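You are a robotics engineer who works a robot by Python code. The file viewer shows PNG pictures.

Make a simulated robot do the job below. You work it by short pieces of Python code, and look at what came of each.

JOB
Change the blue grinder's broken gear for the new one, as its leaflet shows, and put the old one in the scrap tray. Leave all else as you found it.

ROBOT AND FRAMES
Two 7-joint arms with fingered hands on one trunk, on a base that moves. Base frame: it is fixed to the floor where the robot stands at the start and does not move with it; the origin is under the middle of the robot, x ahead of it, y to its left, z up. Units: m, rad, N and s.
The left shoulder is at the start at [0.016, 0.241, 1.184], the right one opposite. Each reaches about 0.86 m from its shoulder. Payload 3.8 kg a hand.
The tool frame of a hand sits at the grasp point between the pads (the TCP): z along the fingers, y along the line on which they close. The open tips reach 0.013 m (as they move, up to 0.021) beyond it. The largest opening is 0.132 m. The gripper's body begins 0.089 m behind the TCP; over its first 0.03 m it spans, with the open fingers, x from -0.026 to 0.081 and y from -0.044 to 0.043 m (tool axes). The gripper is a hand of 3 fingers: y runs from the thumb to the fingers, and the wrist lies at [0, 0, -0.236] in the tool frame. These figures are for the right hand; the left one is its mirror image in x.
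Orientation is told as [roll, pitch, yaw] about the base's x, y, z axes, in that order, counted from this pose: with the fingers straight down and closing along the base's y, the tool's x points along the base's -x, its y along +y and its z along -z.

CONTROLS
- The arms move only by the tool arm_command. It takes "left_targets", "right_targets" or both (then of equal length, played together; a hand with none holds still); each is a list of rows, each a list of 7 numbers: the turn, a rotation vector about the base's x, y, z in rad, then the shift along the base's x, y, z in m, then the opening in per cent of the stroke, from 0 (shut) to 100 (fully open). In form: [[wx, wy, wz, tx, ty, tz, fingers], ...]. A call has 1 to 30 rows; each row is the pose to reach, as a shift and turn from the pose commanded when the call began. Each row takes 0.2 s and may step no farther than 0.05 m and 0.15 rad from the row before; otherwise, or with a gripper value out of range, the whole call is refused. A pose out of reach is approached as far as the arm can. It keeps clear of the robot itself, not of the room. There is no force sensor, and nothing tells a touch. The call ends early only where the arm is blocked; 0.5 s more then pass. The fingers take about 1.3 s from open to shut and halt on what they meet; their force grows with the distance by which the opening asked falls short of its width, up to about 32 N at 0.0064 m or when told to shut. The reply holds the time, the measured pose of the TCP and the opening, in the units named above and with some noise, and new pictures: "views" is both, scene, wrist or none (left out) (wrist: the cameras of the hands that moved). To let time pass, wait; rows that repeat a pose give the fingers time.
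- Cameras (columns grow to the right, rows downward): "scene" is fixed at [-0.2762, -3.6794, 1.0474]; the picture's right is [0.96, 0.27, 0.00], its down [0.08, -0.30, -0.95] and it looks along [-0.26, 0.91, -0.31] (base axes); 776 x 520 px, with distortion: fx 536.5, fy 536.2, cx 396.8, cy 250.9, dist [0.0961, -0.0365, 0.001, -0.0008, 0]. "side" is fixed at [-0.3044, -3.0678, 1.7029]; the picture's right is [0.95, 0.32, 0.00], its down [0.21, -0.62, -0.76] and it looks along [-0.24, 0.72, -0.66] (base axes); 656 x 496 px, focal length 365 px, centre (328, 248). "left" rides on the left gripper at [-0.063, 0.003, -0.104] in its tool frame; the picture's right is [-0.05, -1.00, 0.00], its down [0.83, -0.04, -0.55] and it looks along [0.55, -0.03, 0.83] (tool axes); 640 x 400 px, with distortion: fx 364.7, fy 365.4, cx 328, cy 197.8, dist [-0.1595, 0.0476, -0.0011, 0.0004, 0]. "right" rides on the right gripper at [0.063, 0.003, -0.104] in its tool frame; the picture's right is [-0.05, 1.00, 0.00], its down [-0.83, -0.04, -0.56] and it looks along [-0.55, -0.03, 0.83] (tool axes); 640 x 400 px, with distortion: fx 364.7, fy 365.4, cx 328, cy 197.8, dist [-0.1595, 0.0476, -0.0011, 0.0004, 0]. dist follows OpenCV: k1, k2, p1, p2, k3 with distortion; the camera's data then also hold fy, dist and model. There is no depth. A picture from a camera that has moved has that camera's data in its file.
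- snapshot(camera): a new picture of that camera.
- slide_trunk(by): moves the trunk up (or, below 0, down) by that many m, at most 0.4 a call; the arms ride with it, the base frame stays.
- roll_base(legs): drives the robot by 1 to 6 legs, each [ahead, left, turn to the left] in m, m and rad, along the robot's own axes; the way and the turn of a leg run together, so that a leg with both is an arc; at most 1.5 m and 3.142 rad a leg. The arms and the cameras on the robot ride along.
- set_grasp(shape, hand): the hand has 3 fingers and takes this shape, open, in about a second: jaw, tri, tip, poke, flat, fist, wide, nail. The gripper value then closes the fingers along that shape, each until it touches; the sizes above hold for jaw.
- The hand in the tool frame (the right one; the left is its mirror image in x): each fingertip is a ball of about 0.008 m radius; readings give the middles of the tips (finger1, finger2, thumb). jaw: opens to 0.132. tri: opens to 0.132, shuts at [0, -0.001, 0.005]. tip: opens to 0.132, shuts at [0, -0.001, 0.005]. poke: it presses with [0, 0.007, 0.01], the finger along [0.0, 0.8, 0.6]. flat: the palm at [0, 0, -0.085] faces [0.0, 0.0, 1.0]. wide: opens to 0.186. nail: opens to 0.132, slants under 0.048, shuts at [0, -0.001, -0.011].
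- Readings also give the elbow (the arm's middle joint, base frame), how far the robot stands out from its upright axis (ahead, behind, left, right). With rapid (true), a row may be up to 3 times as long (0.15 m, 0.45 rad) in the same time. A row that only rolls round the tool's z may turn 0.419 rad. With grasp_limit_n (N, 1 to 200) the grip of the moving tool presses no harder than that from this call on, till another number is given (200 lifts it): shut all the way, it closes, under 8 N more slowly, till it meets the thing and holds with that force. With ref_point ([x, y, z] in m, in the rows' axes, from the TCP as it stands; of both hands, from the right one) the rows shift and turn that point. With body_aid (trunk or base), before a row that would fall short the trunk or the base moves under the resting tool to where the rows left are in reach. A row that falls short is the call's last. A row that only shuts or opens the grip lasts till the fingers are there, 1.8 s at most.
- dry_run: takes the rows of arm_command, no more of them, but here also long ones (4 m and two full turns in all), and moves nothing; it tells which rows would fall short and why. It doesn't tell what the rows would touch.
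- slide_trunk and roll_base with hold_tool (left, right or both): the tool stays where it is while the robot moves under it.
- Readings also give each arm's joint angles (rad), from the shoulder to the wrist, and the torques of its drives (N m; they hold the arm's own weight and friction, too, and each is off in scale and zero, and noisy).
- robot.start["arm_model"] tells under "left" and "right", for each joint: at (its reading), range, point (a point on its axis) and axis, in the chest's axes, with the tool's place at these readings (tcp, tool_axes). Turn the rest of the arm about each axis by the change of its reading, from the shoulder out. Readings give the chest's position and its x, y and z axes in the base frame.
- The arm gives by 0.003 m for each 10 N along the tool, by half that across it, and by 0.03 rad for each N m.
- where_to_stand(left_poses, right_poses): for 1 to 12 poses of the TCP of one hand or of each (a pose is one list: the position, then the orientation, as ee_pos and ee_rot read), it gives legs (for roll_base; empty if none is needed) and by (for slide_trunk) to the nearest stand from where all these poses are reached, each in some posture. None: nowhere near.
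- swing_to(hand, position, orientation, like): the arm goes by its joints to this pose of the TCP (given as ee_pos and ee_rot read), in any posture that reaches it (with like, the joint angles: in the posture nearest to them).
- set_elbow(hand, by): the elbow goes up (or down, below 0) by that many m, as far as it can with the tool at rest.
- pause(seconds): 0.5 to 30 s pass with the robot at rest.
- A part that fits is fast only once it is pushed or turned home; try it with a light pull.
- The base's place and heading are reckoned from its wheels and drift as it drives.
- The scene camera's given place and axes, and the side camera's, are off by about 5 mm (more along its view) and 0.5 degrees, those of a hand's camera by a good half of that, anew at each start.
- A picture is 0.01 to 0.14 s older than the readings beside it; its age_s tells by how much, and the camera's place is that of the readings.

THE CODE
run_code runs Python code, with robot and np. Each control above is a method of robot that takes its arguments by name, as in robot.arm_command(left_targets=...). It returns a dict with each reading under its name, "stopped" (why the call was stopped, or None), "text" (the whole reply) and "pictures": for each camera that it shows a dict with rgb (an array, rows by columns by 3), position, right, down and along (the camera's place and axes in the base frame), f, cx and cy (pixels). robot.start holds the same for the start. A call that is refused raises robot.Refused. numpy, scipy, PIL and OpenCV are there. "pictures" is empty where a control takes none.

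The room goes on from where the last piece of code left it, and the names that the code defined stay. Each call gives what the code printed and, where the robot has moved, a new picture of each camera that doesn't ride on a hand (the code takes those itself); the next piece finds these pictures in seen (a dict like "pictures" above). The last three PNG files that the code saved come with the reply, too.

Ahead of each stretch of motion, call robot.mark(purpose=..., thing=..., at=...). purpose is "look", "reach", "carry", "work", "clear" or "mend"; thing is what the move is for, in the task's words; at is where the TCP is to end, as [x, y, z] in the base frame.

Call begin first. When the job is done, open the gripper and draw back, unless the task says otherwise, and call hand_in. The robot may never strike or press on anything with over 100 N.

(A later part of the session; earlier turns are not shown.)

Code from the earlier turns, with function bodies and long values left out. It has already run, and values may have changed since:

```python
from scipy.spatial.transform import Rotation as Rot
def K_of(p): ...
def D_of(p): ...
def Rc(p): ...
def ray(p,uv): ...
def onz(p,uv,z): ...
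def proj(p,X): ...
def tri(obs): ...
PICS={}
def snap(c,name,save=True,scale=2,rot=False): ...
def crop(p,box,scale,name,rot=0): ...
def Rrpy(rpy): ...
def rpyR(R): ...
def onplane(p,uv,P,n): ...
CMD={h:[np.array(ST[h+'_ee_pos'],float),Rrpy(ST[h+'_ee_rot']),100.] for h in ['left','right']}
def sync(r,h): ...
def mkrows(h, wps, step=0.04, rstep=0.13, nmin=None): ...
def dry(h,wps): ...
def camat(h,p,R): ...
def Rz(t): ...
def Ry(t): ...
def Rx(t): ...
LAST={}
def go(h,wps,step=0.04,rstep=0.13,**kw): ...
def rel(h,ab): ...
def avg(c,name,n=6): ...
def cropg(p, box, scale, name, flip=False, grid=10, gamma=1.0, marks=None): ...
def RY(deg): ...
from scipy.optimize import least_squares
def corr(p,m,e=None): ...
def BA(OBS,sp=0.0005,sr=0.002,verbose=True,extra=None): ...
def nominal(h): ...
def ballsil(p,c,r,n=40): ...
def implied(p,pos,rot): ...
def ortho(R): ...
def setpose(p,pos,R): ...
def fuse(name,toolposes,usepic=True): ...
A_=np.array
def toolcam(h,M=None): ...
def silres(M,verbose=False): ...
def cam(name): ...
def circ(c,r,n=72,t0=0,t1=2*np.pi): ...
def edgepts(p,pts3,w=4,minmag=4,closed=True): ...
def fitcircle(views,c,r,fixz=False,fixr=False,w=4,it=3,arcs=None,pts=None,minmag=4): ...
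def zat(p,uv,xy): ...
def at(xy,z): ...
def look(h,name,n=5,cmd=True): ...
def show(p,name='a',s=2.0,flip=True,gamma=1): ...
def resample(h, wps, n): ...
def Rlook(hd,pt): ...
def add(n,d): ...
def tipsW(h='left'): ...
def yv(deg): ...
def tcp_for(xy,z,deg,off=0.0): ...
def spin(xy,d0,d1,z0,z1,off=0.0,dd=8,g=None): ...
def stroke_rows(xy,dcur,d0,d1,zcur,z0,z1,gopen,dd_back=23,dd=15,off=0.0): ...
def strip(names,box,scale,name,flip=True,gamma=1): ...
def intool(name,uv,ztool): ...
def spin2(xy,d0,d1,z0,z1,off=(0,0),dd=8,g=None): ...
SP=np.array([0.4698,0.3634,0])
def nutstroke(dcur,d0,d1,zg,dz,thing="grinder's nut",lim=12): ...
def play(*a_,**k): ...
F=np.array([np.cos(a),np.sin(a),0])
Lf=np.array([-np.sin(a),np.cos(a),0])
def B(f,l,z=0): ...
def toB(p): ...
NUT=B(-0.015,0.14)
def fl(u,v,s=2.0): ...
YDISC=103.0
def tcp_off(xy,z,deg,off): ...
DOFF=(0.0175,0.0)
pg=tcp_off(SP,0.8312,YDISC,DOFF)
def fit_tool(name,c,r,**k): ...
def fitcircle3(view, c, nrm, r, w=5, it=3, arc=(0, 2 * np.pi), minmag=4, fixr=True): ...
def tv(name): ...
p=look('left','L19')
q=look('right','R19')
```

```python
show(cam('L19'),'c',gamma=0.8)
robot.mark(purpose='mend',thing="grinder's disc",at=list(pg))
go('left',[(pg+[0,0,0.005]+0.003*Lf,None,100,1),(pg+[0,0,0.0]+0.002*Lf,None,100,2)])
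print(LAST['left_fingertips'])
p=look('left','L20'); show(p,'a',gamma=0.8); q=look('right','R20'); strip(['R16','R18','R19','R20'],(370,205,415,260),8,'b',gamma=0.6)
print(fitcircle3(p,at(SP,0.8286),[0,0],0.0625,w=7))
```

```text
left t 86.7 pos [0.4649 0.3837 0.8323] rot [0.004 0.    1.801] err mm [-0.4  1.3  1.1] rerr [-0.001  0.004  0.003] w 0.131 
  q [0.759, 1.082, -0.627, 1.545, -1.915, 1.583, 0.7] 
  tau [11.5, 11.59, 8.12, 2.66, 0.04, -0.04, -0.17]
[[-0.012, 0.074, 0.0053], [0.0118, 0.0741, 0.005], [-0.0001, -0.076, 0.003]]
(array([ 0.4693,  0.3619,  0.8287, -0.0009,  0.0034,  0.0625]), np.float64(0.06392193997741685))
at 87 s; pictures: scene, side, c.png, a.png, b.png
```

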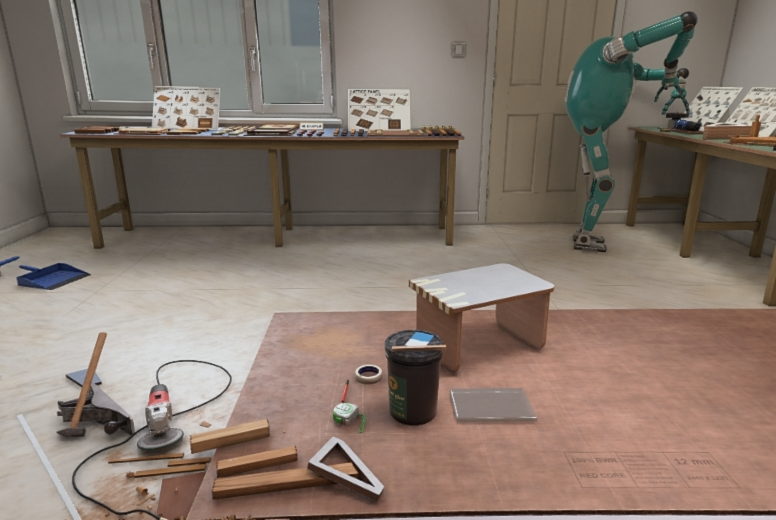

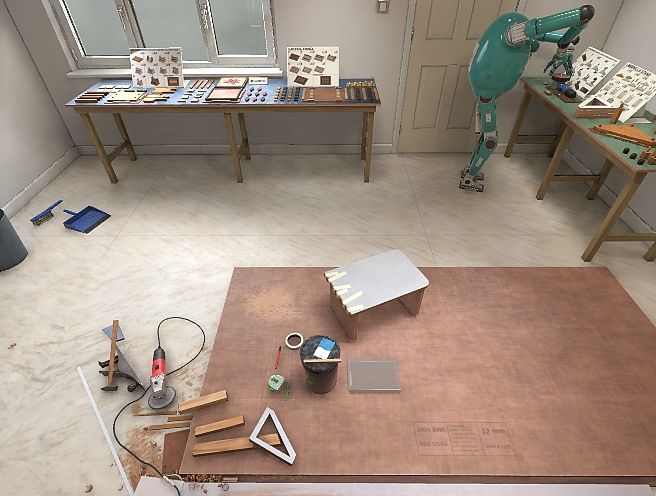

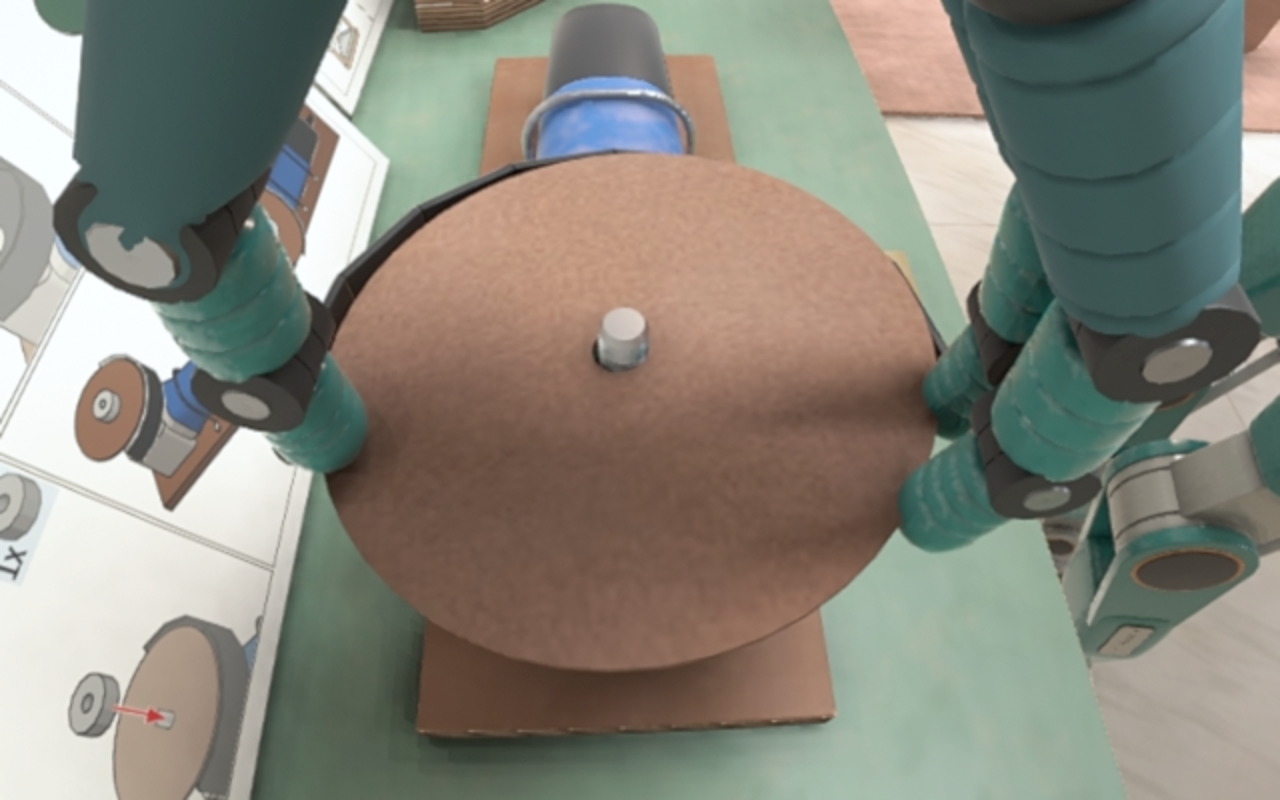

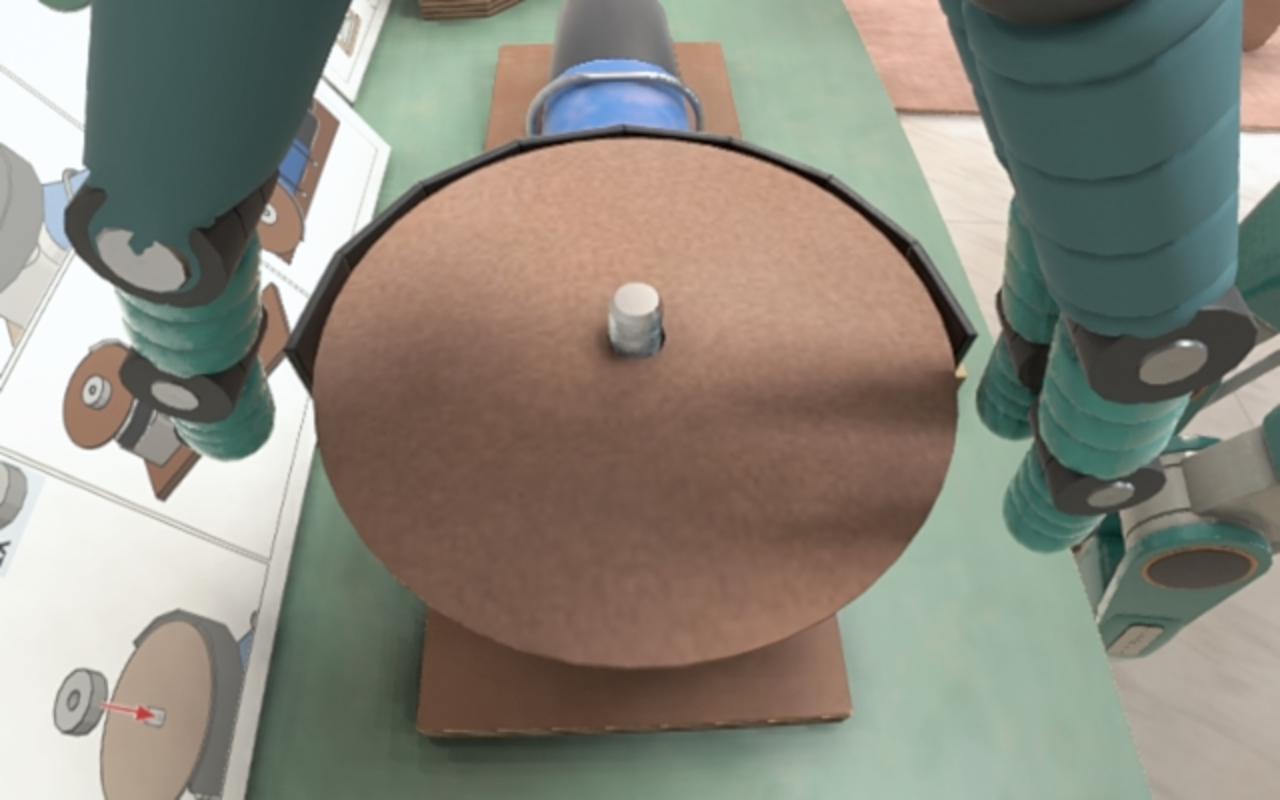

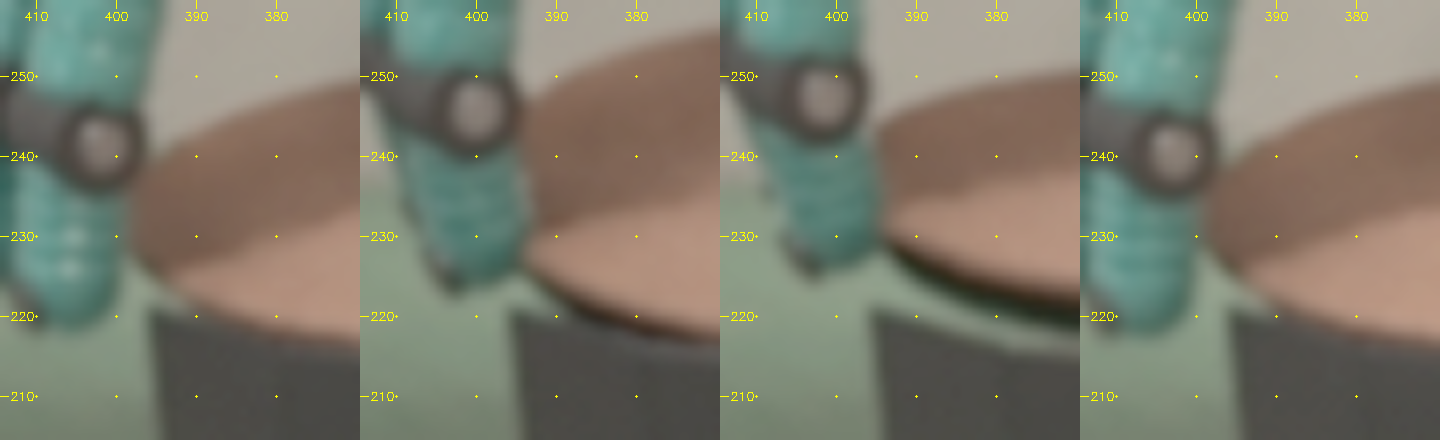

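```python
t20=tv('L20'); x,e=fitcircle3(t20,[0.02,0,0.0035],[0,0],0.0625,w=7); print(x)
print('g9',onz(t20,fl(288,350),x[2]+0.0006),'g1',onz(t20,fl(975,335),x[2]+0.0006))
cropg(t20,(440,150,560,260),7,'a',flip=True,gamma=0.7,marks=[ballsil(t20,LAST['left_fingertips'][2],0.008)]);cropg(t20,(90,120,210,260),7,'b',flip=True,gamma=0.7,marks=[ballsil(t20,LAST['left_fingertips'][1],0.008)])
```

```text
[ 0.0216  0.0001  0.0034  0.0041 -0.0017  0.0625]
g9 [ 0.0156 -0.0687  0.004 ] g1 [0.0264 0.0689 0.004 ]
at 87 s; pictures: a.png, b.png
```

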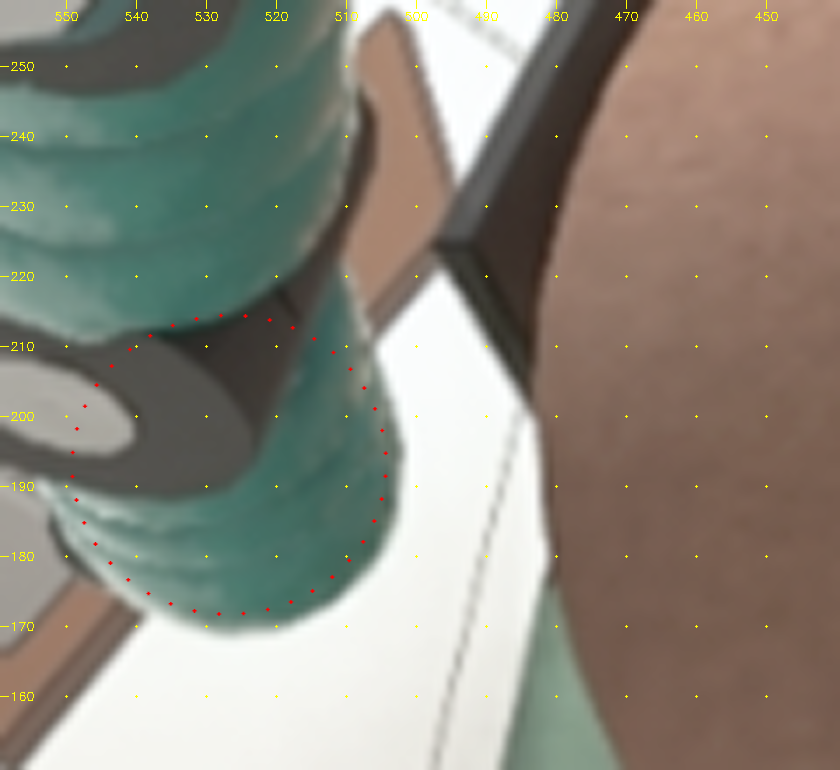

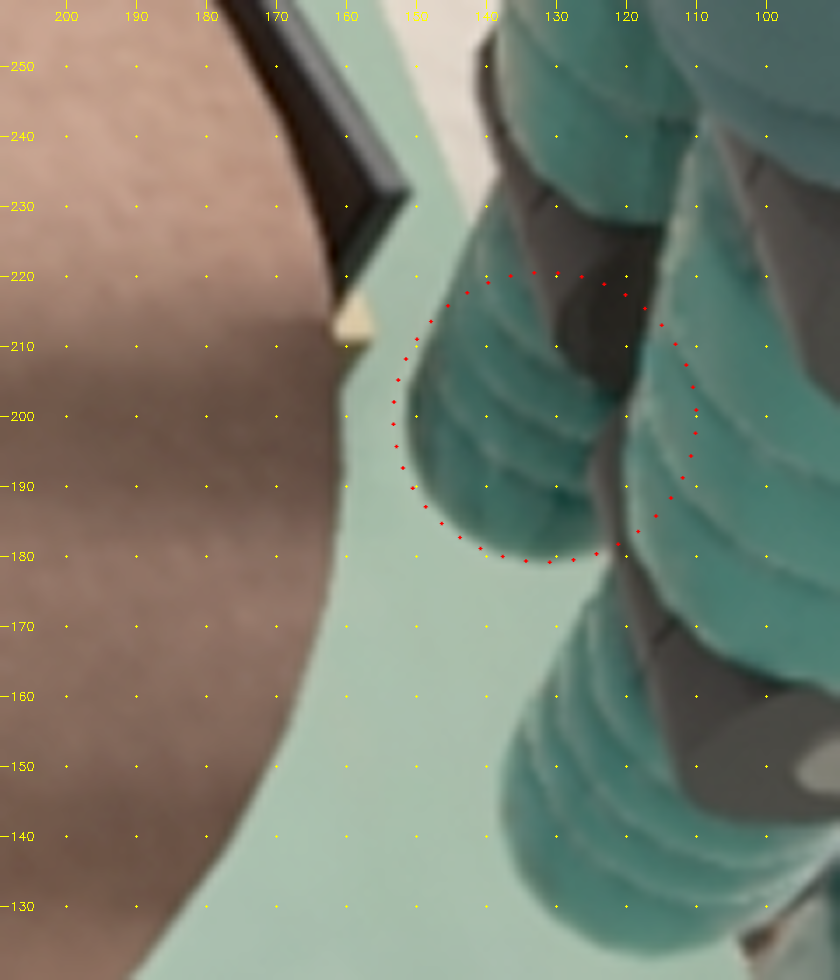

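```python
def toolshift(d,h='left'): return CMD[h][0]+CMD[h][1]@np.array(d,float)
pg2=toolshift([0.0057,0.0012,0.0032]); print(pg2,toB(pg2))
robot.mark(purpose='reach',thing="grinder's disc",at=list(pg2))
go('left',[(pg2,None,100,2),(None,None,0,1)],grasp_limit_n=2.5)
print(LAST['left_fingertips'])
p=look('left','L21'); show(p,'a',gamma=0.8); cropg(p,(280,180,360,260),8,'b',flip=True)
print(fitcircle3(tv('L21'),[0.016,-0.001,0.0],[0,0],0.0625,w=7))
```

```text
[0.4654 0.3765 0.828 ] [-0.0002  0.0139  0.828 ]
left t 88.6 pos [0.465  0.3782 0.8295] rot [0.004 0.    1.801] err mm [-0.4  1.7  1.5] rerr [-0.001  0.004  0.003] w 0.1154 
  q [0.761, 1.073, -0.634, 1.552, -1.922, 1.583, 0.716] 
  tau [11.48, 11.73, 8.17, 2.64, 0.09, -0.07, -0.19]
[[-0.0126, 0.0618, 0.0049], [0.0117, 0.0657, 0.0046], [0.0004, -0.0706, 0.0043]]
(array([ 0.0157, -0.0023,  0.0008,  0.0031,  0.0088,  0.0625]), np.float64(0.05539703054057571))
at 89 s; pictures: scene, side, a.png, b.png
```

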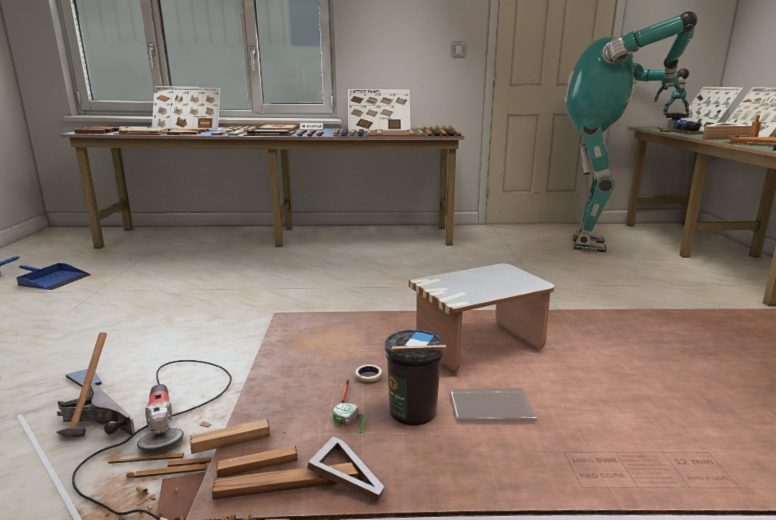

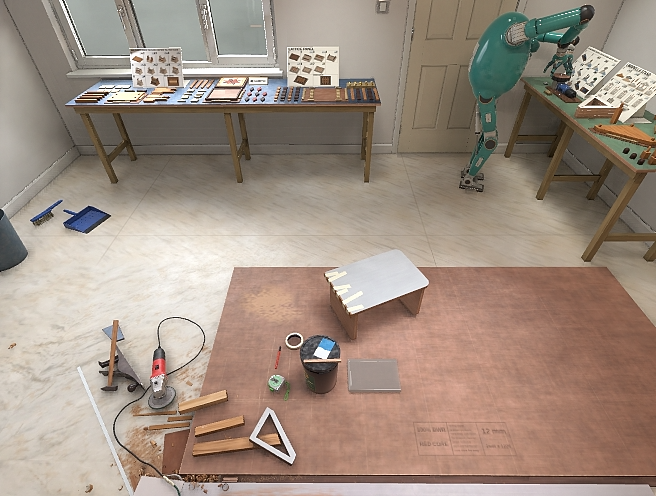

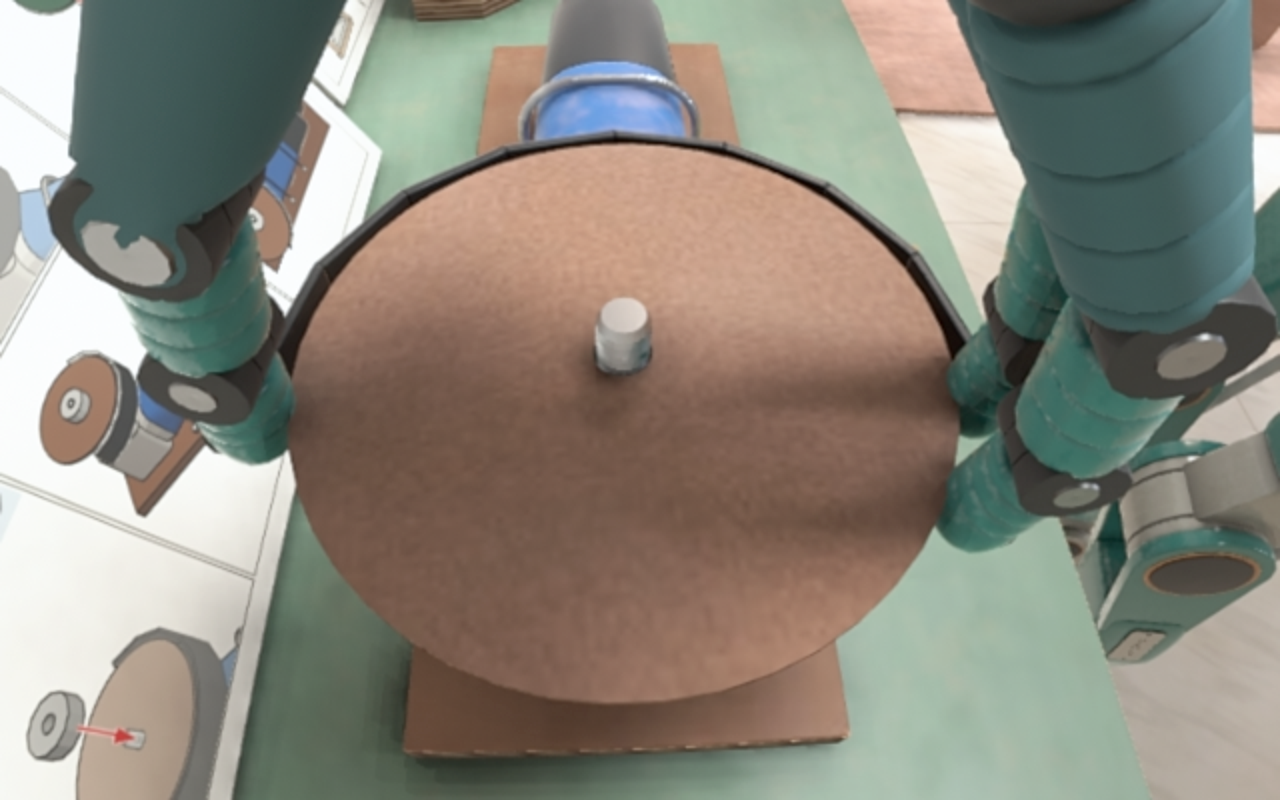

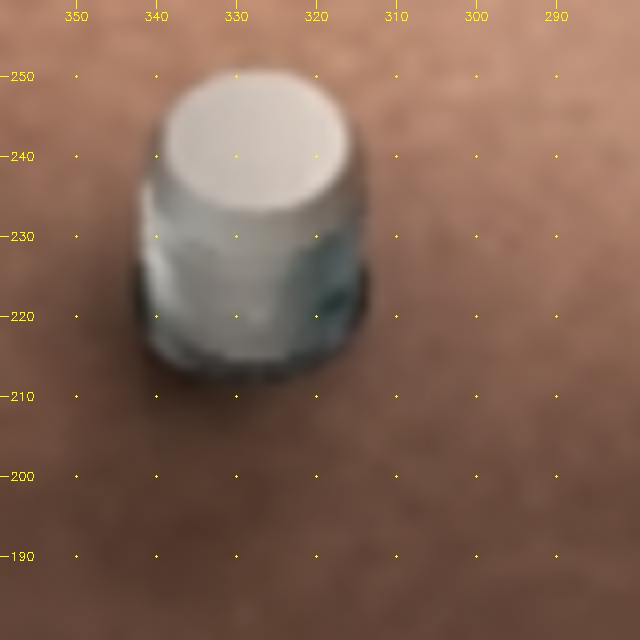

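```python
robot.mark(purpose='carry',thing="grinder's disc",at=list(B(-0.015,0.15,0.734)))
go('left',[(pg2+[0,0,0.008]+0.0003*Lf,None,0,2)])
print(LAST['left_fingertips'])
p=look('left','L22'); cropg(p,(280,180,360,260),8,'a',flip=True); q=look('right','R22'); cropg(q,(285,205,415,300),8,'b',flip=True,gamma=0.7)
print(fitcircle3(tv('L22'),[0.016,-0.002,0.002],[0,0],0.0625,w=8))
```

```text
left t 89.4 pos [0.4649 0.3777 0.8369] rot [0.004 0.    1.801] err mm [-0.4  0.9  0.9] rerr [-0.001  0.004  0.003] w 0.1132 
  q [0.771, 1.079, -0.63, 1.555, -1.913, 1.595, 0.714] 
  tau [13.42, 11.49, 9.26, 2.2, 0.09, -0.33, -0.17]
[[-0.0126, 0.0618, 0.0049], [0.0117, 0.065, 0.0045], [-0.0008, -0.0694, 0.0044]]
(array([ 0.0162, -0.0015,  0.0011, -0.0707, -0.019 ,  0.0625]), np.float64(0.2304292437739254))
at 89 s; pictures: scene, side, a.png, b.png
```

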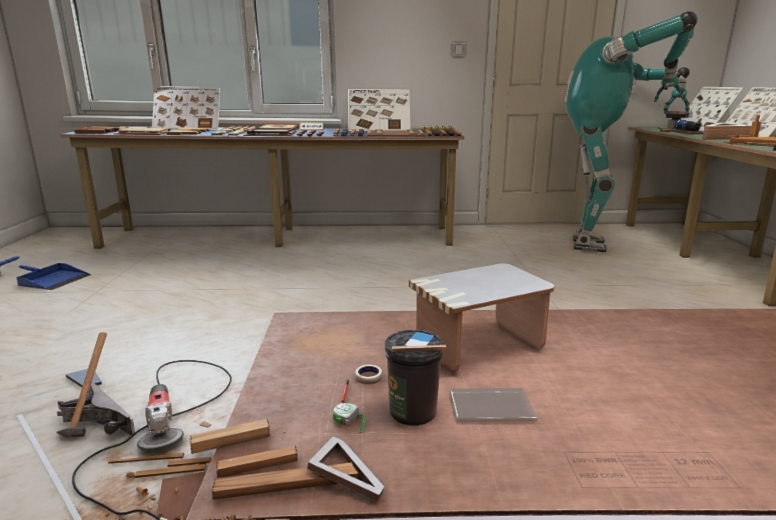

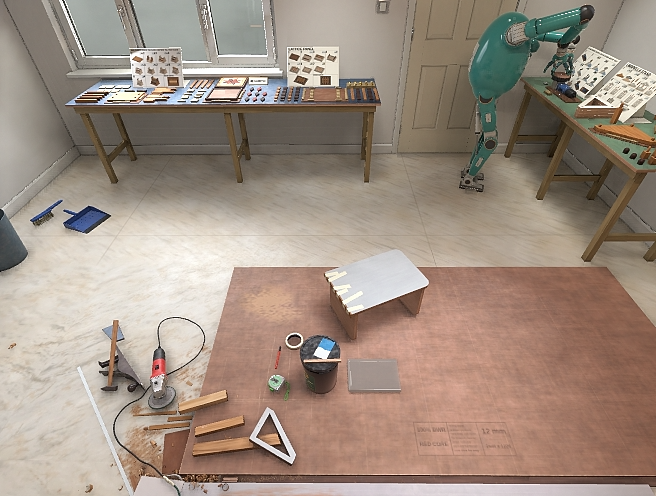

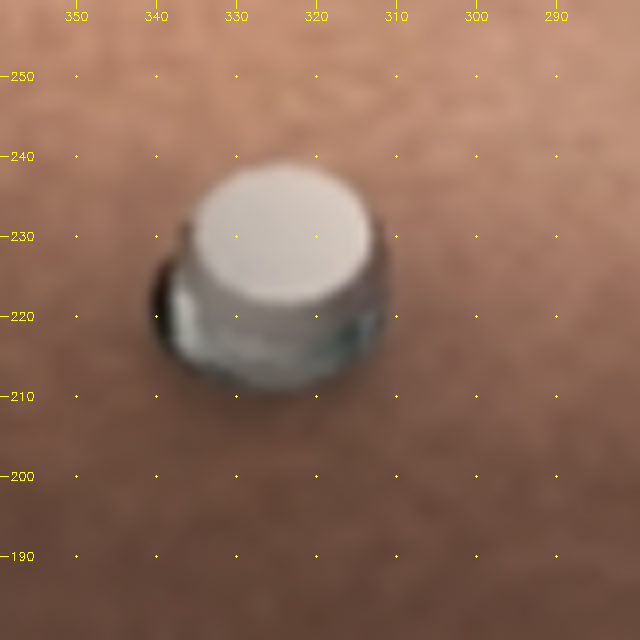

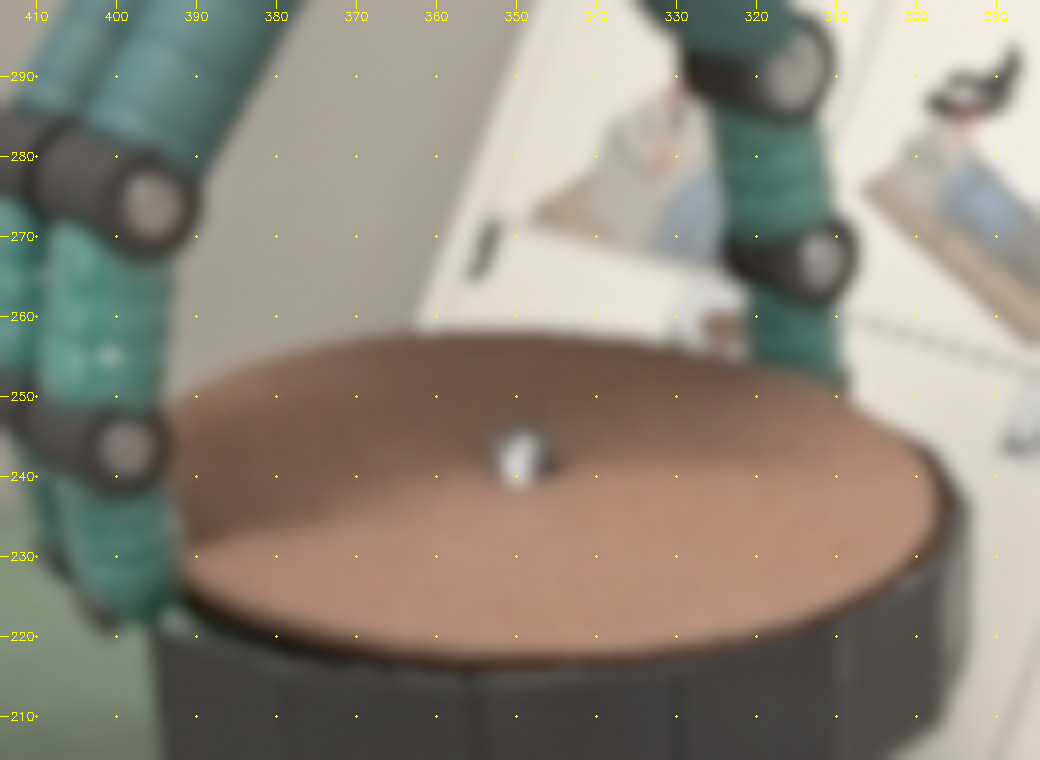

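```python
def discfit(n,c=None,r=0.0625):
    l=cam('L'+n); rr=cam('R'+n)
    x,e=fitcircle3([l,rr],c[:3] if c is not None else at(SP,0.834),c[3:5] if c is not None else [0.02,-0.065],r,w=4,it=4); 
    print(n,'c',toB(x[:3]),'normal f,l',np.round([x[3:5]@F[:2],x[3:5]@Lf[:2]],4),'res',round(e,2)); return x
x22=discfit('22')
cropg(cam('L22'),(110,20,530,360),3,'a',flip=True,marks=[proj(cam('L22'),circ([0,0,0],0.0625)@Rot.from_rotvec([-x22[4],x22[3],0]).as_matrix().T+x22[:3])])
r=robot.pause(seconds=1.0); LAST.update(r); print(r['left_fingertips'],r['left_width'],r['left_joint torques'])
look('left','L23');q=look('right','R23'); x23=discfit('23',x22); cropg(q,(285,205,415,300),8,'b',flip=True,gamma=0.7)
```

```text
22 c [ 0.0003 -0.0007  0.8349] normal f,l [ 0.0116 -0.0955] res 0.27
[[-0.0126, 0.0618, 0.0049], [0.0117, 0.065, 0.0045], [-0.0008, -0.0694, 0.0044]] 0.1131 [12.67, 11.07, 9.29, 2.72, -0.04, -0.45, -0.21]
23 c [ 0.0005 -0.0006  0.8351] normal f,l [ 0.0127 -0.1002] res 0.32
at 90 s; pictures: scene, side, a.png, b.png
```

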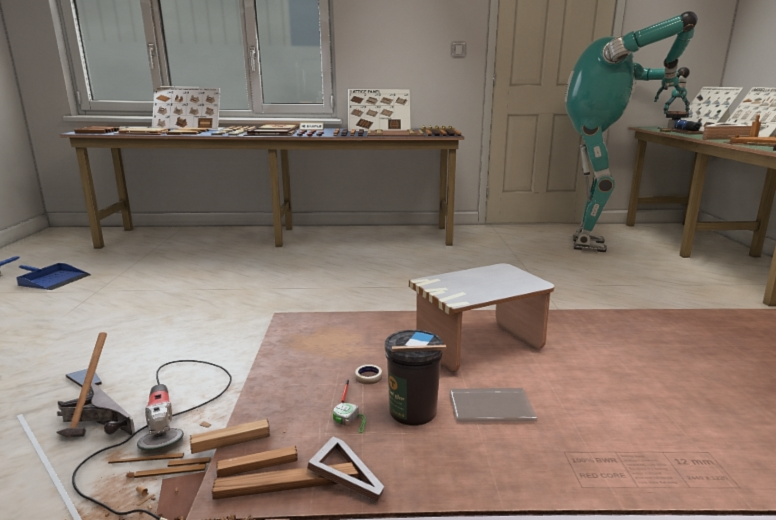

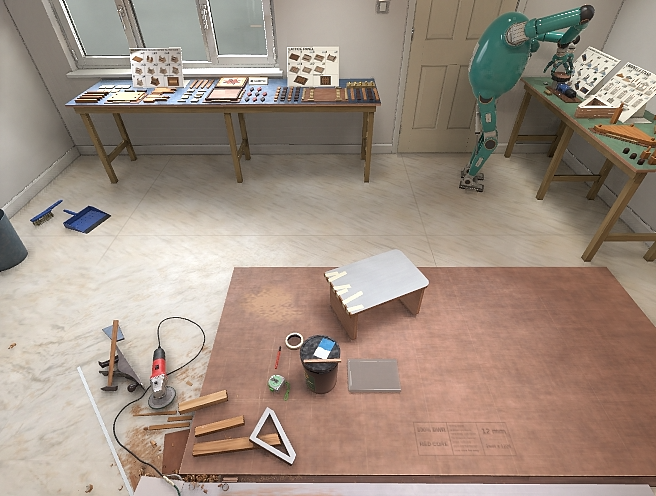

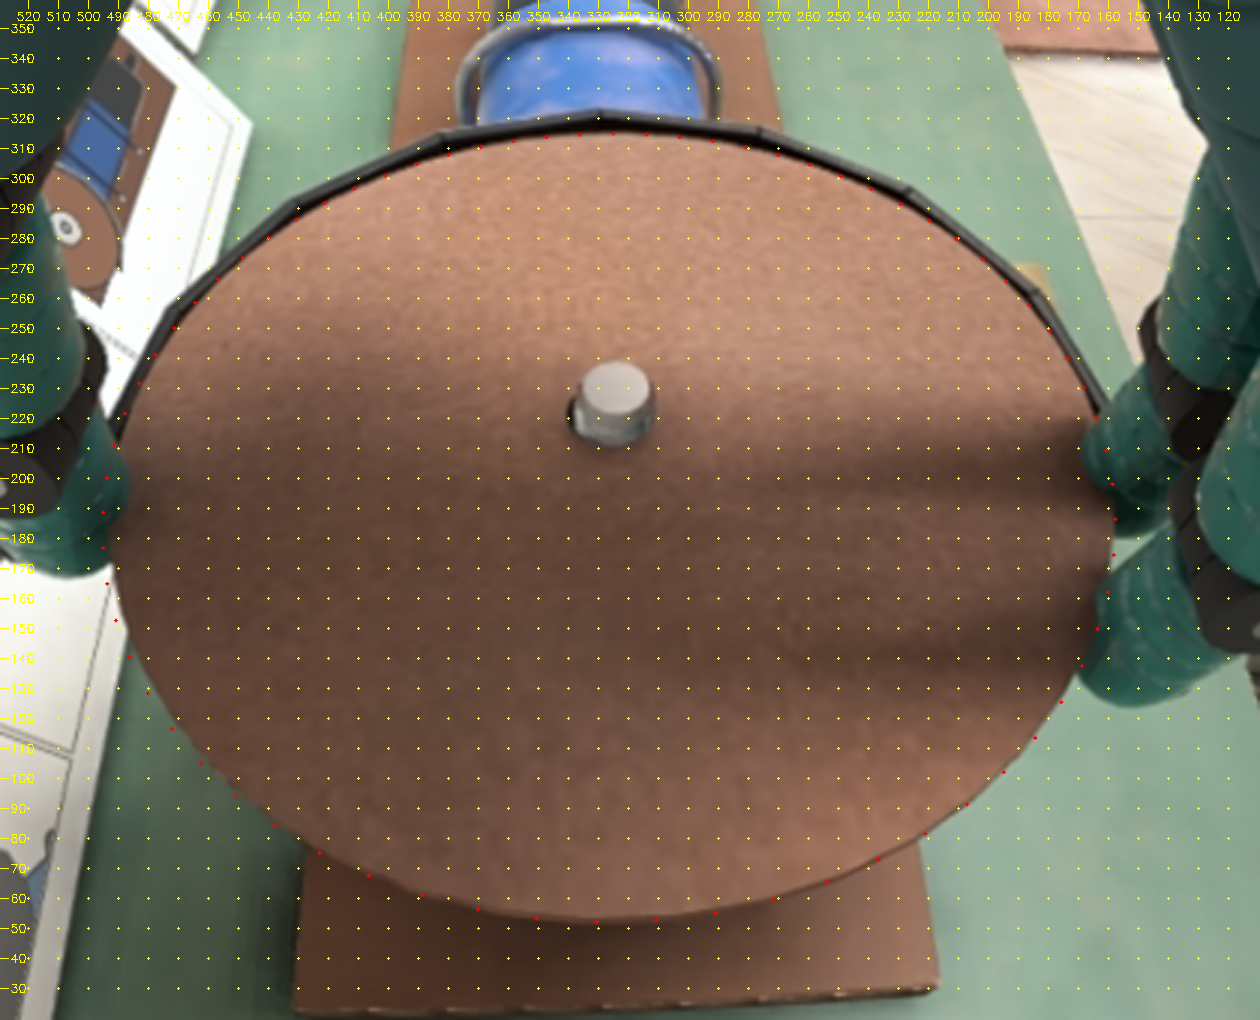

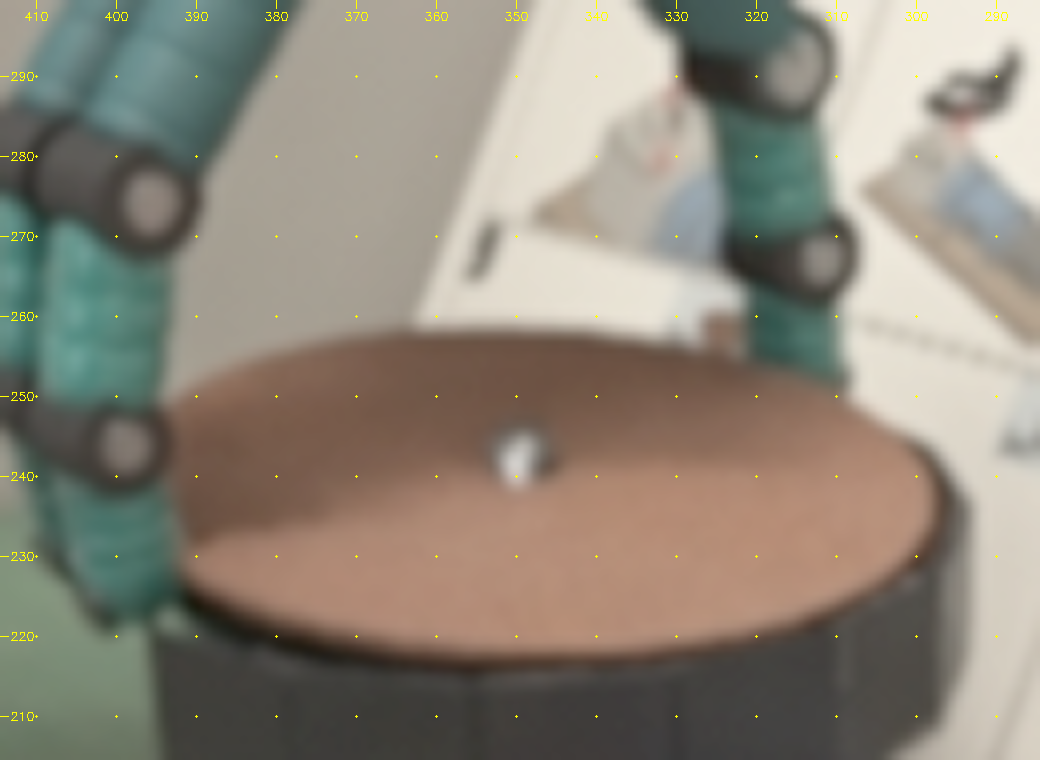

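```python
go('left',[(toolshift([0,0.001,-0.005]),None,0,2)])
print(LAST['left_fingertips'])
p=look('left','L24');q=look('right','R24'); x24=discfit('24',x23+np.r_[0,0,0.004,0,0,0]); cropg(q,(285,205,415,300),8,'b',flip=True,gamma=0.7);cropg(p,(110,20,530,360),3,'a',flip=True)
```

```text
left t 91.0 pos [0.4641 0.3778 0.8435] rot [0.004 0.    1.802] err mm [-0.2  1.2  2.5] rerr [-0.001  0.004  0.004] w 0.1128 
  q [0.773, 1.087, -0.625, 1.569, -1.906, 1.604, 0.723] 
  tau [12.34, 10.97, 8.46, 2.63, 0.47, -0.09, -0.13]
[[-0.0126, 0.0618, 0.0049], [0.0117, 0.065, 0.0045], [-0.0008, -0.0694, 0.0044]]
24 c [-0.0001 -0.0008  0.8401] normal f,l [ 0.0105 -0.1156] res 0.28
at 91 s; pictures: scene, side, b.png, a.png
```

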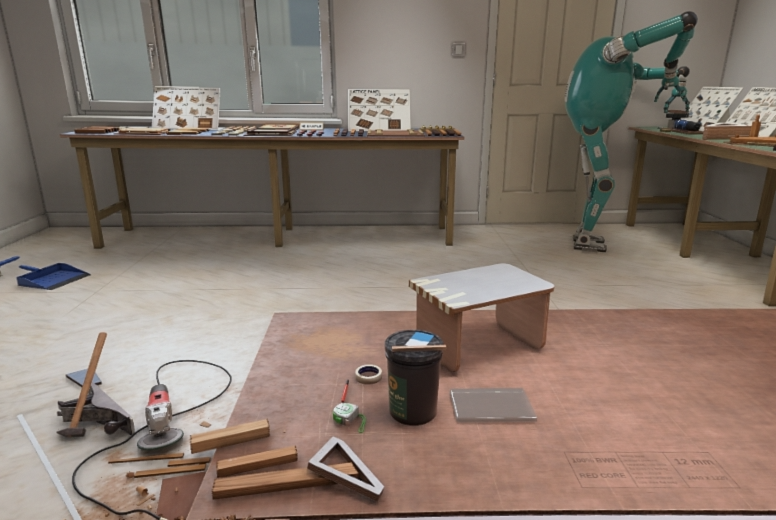

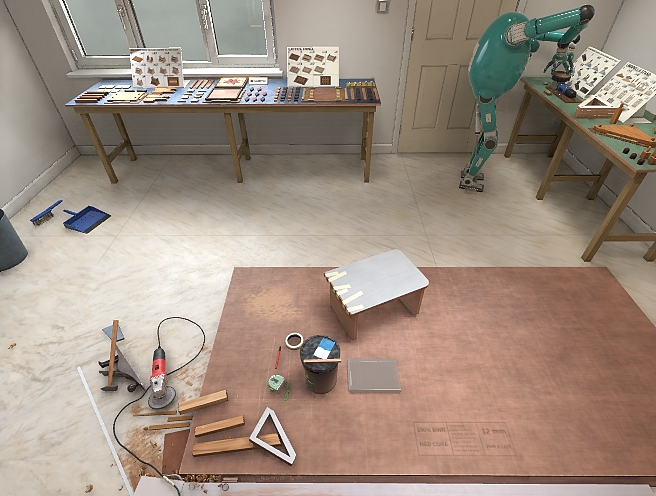

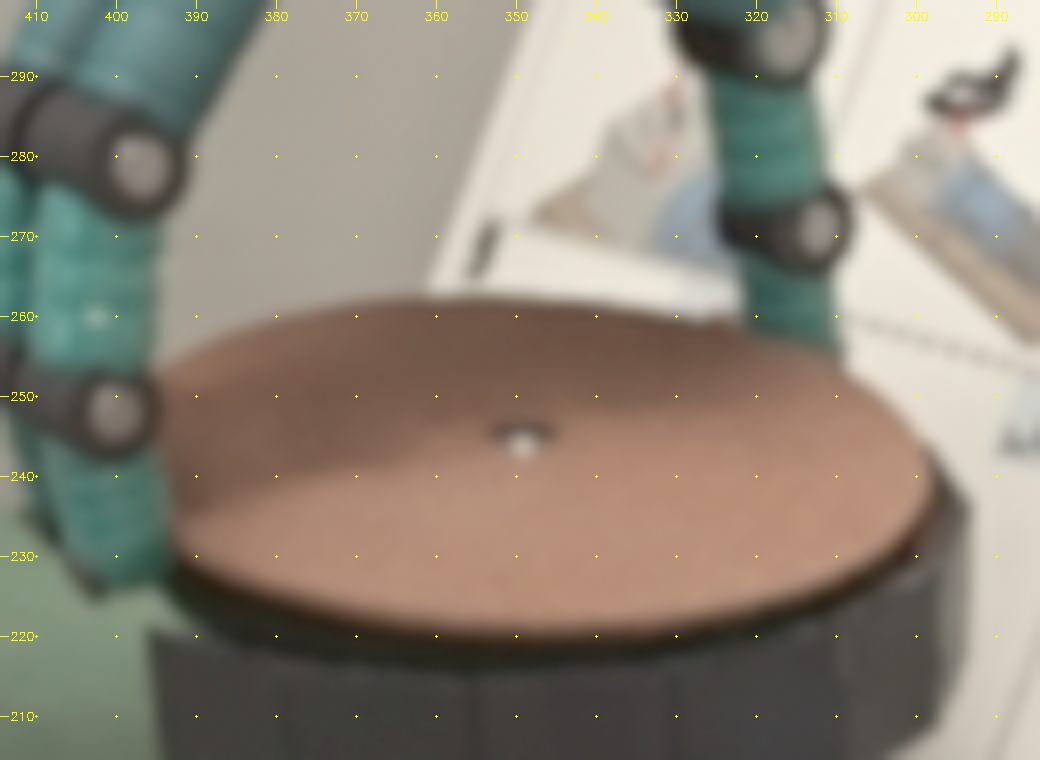

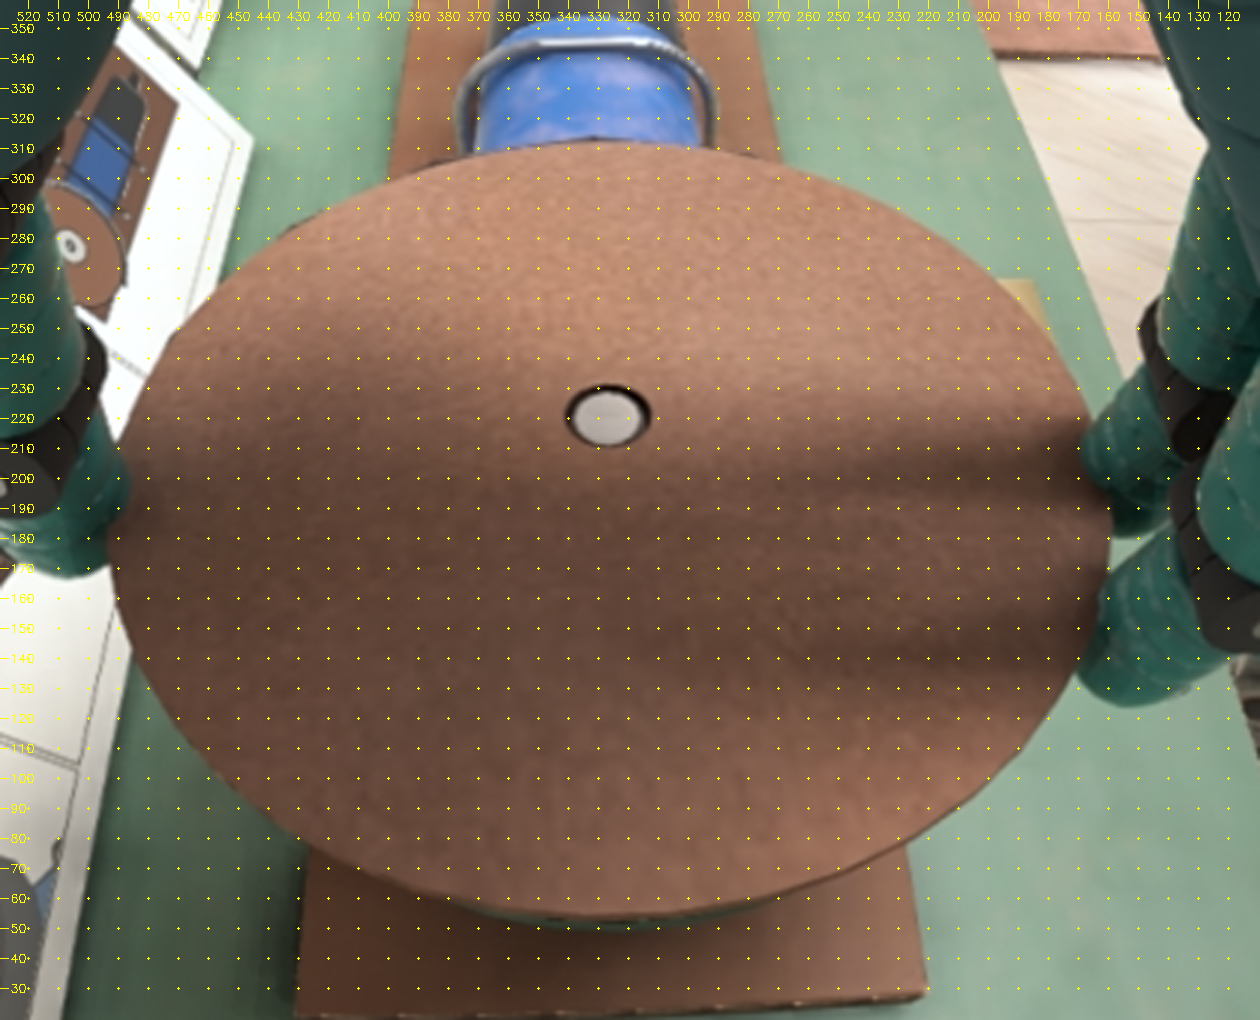

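```python
c,r_,e,_=fitcircle([cam('L15')],at(NUT,0.732),0.0177,fixz=True,w=6); print('nut',toB(c),r_,e)
NUT=c.copy()
Rh,ph=CMD['left'][1],A_(PICS['L24']['tool'][0])
nrm=np.r_[x24[3:5],1.]; nrm/=np.linalg.norm(nrm)
ctool=Rh.T@(x24[:3]-ph); print('disc in tool',ctool)
ax=np.cross(nrm,[0,0,1]); Rlev=Rot.from_rotvec(ax/np.linalg.norm(ax)*np.arcsin(np.linalg.norm(ax))*0.9).as_matrix()@Rh
DISC=at(NUT-0.010*Lf,0)
def hold_at(cw,R,ct): return np.array(cw)-R@ct
p0=CMD['left'][0]
go('left',[(p0+[0,0,0.012],None,0,1),(hold_at(B(0,0.01,0.865),Rlev,ctool),Rlev,0,2),(hold_at(B(-0.012,0.10,0.865),Rlev,ctool),None,0,3),(hold_at(B(-0.015,0.135,0.845),Rlev,ctool),None,0,2),(hold_at(at(DISC+0.006*Lf,0.79),Rlev,ctool),None,0,2),(hold_at(at(DISC,0.75),Rlev,ctool),None,0,2)])
print(LAST['left_fingertips'],toB(LAST['left_elbow']))
p=look('left','L25');q=look('right','R25'); show(p,'a',gamma=0.8); cropg(q,(285,160,485,290),6,'b',flip=True,gamma=0.7)
x25,e=fitcircle3(p,at(DISC,0.75),[0,0],0.0625,w=6,it=4); print(toB(x25[:3]),x25[3:5]@F[:2],x25[3:5]@Lf[:2],e,[toB(t) for t in tipsW()])
```

```text
nut [-0.0182  0.1426  0.732 ] 0.017139935791840828 0.13618370477516162
disc in tool [ 0.0157 -0.002   0.0023]
left t 93.9 pos [0.4073 0.4999 0.752 ] rot [-0.015  0.101  1.798] err mm [0.8 0.9 1.3] rerr [0.001 0.003 0.001] w 0.1084 
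  q [0.426, 1.197, -0.489, 1.386, -1.794, 1.288, 0.323] 
  tau [8.89, 14.47, 7.38, 1.59, 0.09, 0.06, -0.15]
[[-0.0122, 0.0568, 0.0049], [0.0115, 0.0653, 0.0042], [-0.0006, -0.0671, 0.0042]] [-0.2935  0.267   1.0669]
[-0.0171  0.1346  0.75  ] 0.0029673853643287854 0.012236180985334057 0.1402548797670225 [array([-0.0744,  0.1647,  0.7435]), array([-0.0849,  0.142 ,  0.7465]), array([0.048 , 0.1431, 0.7476])]
at 94 s; pictures: scene, side, a.png, b.png
```

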